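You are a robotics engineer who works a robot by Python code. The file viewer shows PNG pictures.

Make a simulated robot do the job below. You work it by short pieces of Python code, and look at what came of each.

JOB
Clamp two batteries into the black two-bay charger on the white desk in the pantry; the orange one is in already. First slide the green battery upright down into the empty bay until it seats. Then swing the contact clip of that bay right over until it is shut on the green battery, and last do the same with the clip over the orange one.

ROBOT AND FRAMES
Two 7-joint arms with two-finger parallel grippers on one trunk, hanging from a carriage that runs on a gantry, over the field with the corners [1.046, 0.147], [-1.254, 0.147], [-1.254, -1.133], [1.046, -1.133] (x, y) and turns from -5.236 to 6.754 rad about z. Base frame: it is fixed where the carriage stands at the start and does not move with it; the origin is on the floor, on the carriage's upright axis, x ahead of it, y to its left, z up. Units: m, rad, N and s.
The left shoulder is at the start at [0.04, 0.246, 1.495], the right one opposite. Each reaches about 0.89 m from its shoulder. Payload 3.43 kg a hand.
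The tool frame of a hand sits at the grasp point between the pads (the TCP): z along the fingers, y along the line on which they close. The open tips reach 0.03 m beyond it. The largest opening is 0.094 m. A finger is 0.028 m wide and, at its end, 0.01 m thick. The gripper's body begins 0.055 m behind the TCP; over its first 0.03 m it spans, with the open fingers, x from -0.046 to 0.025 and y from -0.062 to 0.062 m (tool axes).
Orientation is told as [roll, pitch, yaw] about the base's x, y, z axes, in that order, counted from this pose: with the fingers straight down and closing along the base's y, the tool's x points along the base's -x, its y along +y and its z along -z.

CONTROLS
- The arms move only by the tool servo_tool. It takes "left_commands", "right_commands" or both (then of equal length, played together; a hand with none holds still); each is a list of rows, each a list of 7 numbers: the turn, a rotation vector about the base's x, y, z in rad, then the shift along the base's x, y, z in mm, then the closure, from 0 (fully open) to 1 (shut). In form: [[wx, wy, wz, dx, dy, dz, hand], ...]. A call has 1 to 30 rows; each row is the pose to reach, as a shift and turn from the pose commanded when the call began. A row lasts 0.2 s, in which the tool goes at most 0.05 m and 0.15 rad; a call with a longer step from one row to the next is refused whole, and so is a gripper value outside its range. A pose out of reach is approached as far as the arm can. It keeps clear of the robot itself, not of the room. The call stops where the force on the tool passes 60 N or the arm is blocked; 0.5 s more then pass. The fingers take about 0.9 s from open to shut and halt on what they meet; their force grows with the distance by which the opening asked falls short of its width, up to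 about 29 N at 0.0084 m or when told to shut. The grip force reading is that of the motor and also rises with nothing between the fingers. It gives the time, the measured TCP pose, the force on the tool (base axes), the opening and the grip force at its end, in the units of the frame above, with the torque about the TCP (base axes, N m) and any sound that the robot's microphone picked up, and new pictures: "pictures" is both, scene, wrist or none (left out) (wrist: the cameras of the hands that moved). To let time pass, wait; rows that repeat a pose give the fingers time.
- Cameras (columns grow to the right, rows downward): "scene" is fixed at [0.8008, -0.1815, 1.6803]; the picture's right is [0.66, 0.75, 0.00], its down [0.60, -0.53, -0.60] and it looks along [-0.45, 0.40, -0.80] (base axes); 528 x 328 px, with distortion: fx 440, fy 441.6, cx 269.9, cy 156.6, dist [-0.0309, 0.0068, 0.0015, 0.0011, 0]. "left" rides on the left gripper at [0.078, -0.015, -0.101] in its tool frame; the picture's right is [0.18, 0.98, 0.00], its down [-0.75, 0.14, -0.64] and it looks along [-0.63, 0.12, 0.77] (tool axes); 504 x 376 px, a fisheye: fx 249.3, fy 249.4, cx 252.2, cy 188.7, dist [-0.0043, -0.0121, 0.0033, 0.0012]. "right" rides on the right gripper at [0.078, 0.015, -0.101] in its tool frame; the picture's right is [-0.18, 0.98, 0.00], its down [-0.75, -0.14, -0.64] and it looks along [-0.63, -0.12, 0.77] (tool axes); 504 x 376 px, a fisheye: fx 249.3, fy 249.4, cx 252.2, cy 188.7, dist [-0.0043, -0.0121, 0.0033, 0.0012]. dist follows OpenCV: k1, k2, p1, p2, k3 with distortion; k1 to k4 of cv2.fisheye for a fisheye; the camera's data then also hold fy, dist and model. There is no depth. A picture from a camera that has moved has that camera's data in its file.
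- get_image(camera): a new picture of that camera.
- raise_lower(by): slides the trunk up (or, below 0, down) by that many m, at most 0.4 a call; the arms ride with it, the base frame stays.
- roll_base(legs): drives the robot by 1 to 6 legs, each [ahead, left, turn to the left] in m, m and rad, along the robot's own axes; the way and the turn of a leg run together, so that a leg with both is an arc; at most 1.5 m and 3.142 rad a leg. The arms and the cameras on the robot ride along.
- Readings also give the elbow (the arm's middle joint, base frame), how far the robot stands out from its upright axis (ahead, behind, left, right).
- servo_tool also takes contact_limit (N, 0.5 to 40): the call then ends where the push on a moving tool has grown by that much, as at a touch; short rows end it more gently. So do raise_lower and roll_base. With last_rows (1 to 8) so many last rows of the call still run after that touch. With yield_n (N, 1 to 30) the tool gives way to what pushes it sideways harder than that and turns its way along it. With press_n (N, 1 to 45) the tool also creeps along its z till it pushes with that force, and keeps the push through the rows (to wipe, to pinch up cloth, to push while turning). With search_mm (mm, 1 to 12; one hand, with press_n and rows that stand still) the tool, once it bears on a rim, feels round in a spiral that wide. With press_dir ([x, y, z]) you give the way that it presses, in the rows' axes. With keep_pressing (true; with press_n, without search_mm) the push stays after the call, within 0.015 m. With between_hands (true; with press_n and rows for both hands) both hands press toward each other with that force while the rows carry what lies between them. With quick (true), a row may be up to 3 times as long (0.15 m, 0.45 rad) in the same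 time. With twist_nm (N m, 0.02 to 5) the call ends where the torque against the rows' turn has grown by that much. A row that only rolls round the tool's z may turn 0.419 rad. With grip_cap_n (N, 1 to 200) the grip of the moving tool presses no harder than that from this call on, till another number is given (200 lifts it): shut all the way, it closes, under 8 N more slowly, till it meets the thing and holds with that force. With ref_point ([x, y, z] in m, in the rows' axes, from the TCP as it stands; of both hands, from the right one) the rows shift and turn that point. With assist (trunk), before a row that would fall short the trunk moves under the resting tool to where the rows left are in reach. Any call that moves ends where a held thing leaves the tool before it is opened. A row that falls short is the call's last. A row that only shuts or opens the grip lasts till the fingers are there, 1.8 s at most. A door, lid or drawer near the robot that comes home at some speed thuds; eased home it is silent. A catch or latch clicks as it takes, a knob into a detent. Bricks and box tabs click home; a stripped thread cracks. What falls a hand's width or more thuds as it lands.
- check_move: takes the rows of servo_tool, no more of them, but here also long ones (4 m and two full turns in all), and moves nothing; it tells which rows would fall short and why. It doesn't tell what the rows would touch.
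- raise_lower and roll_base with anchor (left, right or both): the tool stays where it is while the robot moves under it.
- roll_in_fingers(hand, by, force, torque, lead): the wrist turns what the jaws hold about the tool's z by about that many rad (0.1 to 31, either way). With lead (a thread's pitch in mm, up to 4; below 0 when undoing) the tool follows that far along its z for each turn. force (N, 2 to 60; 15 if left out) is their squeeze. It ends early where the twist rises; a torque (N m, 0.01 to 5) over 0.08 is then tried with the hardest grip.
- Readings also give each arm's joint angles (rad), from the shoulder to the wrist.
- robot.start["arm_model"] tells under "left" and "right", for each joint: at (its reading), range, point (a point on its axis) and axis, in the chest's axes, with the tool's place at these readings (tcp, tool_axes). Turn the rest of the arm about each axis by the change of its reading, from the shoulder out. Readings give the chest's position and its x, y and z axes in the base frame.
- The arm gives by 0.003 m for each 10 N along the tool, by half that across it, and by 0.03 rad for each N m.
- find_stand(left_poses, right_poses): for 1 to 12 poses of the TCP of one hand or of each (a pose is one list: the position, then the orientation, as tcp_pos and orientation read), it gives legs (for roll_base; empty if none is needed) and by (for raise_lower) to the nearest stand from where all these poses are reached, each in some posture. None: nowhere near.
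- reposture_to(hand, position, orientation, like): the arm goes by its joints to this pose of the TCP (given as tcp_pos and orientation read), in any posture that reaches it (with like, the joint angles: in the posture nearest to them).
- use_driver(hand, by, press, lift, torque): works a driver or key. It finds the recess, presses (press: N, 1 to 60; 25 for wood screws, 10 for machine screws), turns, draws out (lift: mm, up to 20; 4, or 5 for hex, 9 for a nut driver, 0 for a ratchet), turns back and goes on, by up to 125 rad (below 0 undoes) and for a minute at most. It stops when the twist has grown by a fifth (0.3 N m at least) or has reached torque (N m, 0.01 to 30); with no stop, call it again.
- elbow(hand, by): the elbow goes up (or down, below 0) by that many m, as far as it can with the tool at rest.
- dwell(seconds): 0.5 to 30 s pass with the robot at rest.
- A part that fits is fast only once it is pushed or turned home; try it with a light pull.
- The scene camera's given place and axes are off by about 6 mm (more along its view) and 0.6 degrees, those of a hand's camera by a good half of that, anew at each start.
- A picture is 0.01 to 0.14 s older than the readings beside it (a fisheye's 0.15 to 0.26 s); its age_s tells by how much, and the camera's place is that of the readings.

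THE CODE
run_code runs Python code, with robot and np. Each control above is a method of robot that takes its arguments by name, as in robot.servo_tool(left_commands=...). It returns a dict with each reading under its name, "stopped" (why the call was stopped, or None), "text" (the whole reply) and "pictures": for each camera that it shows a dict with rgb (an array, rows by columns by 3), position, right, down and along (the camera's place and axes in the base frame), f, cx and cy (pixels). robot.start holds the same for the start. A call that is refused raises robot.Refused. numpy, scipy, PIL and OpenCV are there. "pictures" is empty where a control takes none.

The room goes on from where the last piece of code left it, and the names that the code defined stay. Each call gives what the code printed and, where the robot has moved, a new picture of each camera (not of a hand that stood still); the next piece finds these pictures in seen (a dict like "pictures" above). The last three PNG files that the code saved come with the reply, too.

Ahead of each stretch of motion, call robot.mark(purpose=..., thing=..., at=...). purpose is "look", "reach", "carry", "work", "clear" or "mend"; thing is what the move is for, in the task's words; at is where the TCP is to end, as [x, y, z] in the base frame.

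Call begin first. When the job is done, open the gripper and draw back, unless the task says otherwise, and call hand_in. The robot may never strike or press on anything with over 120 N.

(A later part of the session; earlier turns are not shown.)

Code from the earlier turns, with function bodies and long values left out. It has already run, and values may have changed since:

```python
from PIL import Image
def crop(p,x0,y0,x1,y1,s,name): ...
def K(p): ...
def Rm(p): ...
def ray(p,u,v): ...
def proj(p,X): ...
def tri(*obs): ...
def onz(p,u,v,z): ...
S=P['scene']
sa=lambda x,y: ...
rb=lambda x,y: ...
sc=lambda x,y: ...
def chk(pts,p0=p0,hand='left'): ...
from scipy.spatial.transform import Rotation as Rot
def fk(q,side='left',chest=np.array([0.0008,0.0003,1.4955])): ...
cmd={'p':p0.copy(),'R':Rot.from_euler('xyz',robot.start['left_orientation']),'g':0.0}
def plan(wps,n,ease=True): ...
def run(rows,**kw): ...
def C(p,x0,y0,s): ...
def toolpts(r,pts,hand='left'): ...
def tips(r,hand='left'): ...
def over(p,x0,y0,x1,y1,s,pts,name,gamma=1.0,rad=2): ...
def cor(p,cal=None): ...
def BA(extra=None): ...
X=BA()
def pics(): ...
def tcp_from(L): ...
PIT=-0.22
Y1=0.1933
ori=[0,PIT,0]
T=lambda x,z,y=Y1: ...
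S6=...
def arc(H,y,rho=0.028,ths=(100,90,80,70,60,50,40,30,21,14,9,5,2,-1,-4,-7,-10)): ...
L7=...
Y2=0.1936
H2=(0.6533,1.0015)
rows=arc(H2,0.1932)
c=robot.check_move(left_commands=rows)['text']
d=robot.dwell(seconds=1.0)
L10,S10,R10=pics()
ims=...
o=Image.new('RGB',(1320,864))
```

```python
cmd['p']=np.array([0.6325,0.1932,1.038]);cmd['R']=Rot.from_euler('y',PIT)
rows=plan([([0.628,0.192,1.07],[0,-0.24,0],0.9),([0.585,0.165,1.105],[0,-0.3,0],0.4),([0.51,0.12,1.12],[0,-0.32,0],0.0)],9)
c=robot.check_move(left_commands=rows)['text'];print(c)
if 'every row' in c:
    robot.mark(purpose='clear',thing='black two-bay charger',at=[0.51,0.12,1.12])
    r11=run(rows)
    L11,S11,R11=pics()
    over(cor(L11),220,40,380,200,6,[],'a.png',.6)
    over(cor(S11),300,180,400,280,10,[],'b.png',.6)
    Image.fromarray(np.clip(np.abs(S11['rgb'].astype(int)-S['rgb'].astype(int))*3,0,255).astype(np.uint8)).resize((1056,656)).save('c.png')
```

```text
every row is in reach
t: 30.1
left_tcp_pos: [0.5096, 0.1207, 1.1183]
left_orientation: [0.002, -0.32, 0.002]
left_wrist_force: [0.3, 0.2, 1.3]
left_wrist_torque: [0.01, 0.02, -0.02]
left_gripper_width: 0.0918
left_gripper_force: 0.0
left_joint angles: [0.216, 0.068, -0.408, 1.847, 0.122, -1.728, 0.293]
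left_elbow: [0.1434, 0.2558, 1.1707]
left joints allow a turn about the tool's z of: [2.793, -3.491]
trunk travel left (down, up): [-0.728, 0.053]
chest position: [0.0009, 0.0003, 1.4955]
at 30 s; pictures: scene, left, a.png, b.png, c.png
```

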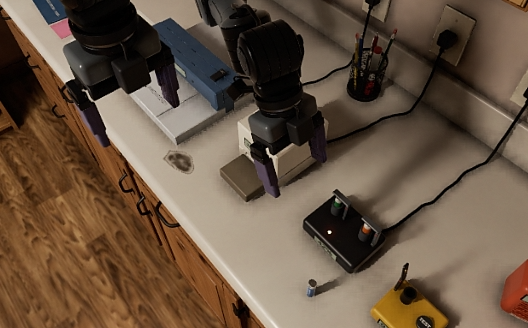

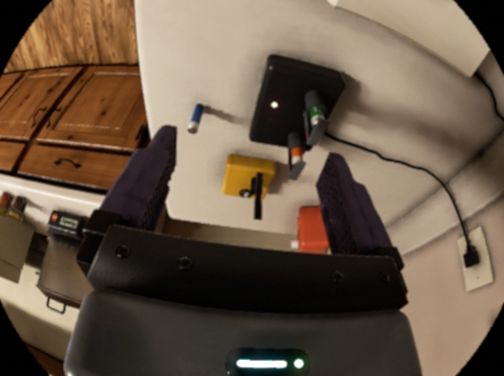

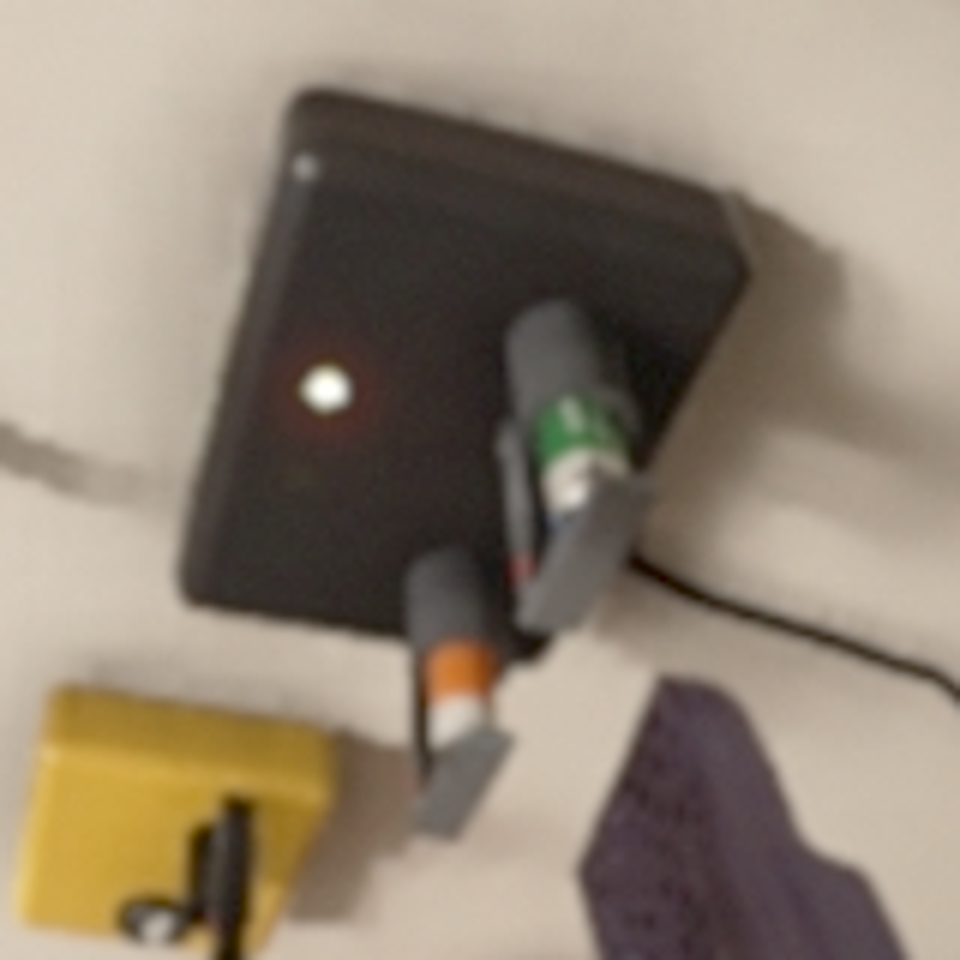

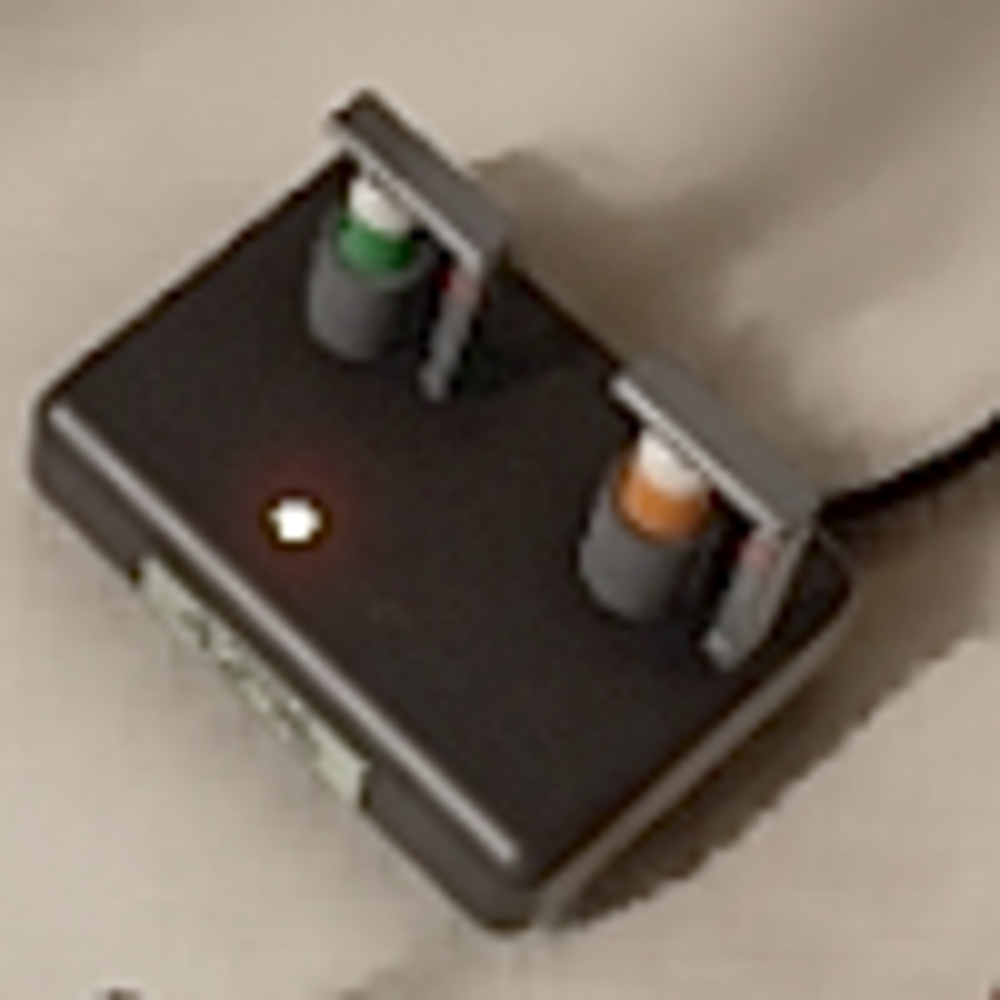

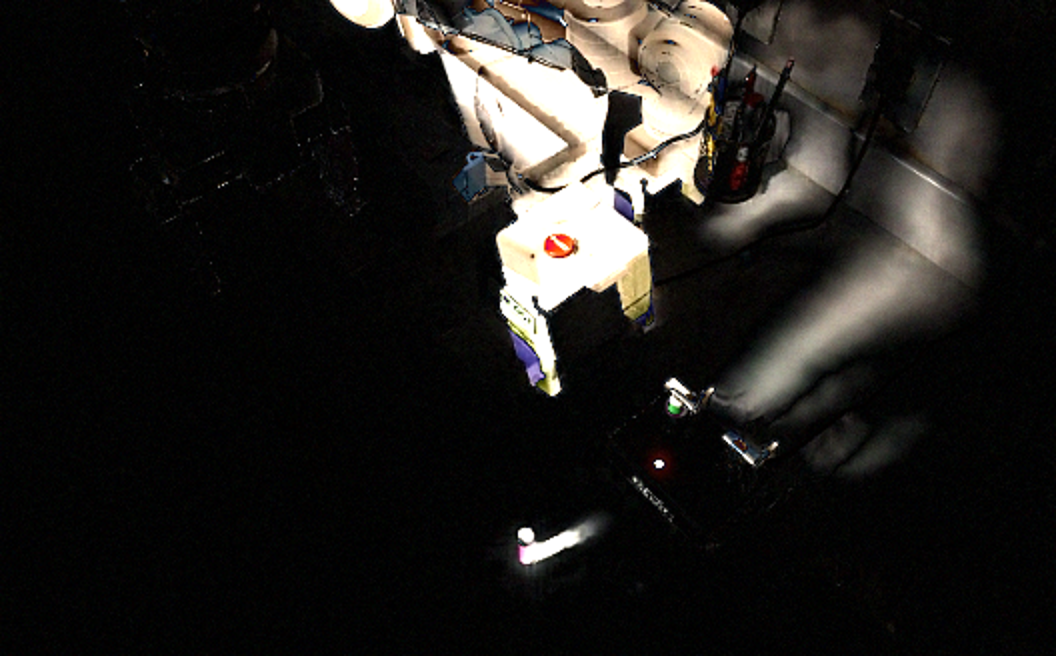

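Request:
hand_in()

```text
Handed in.
```

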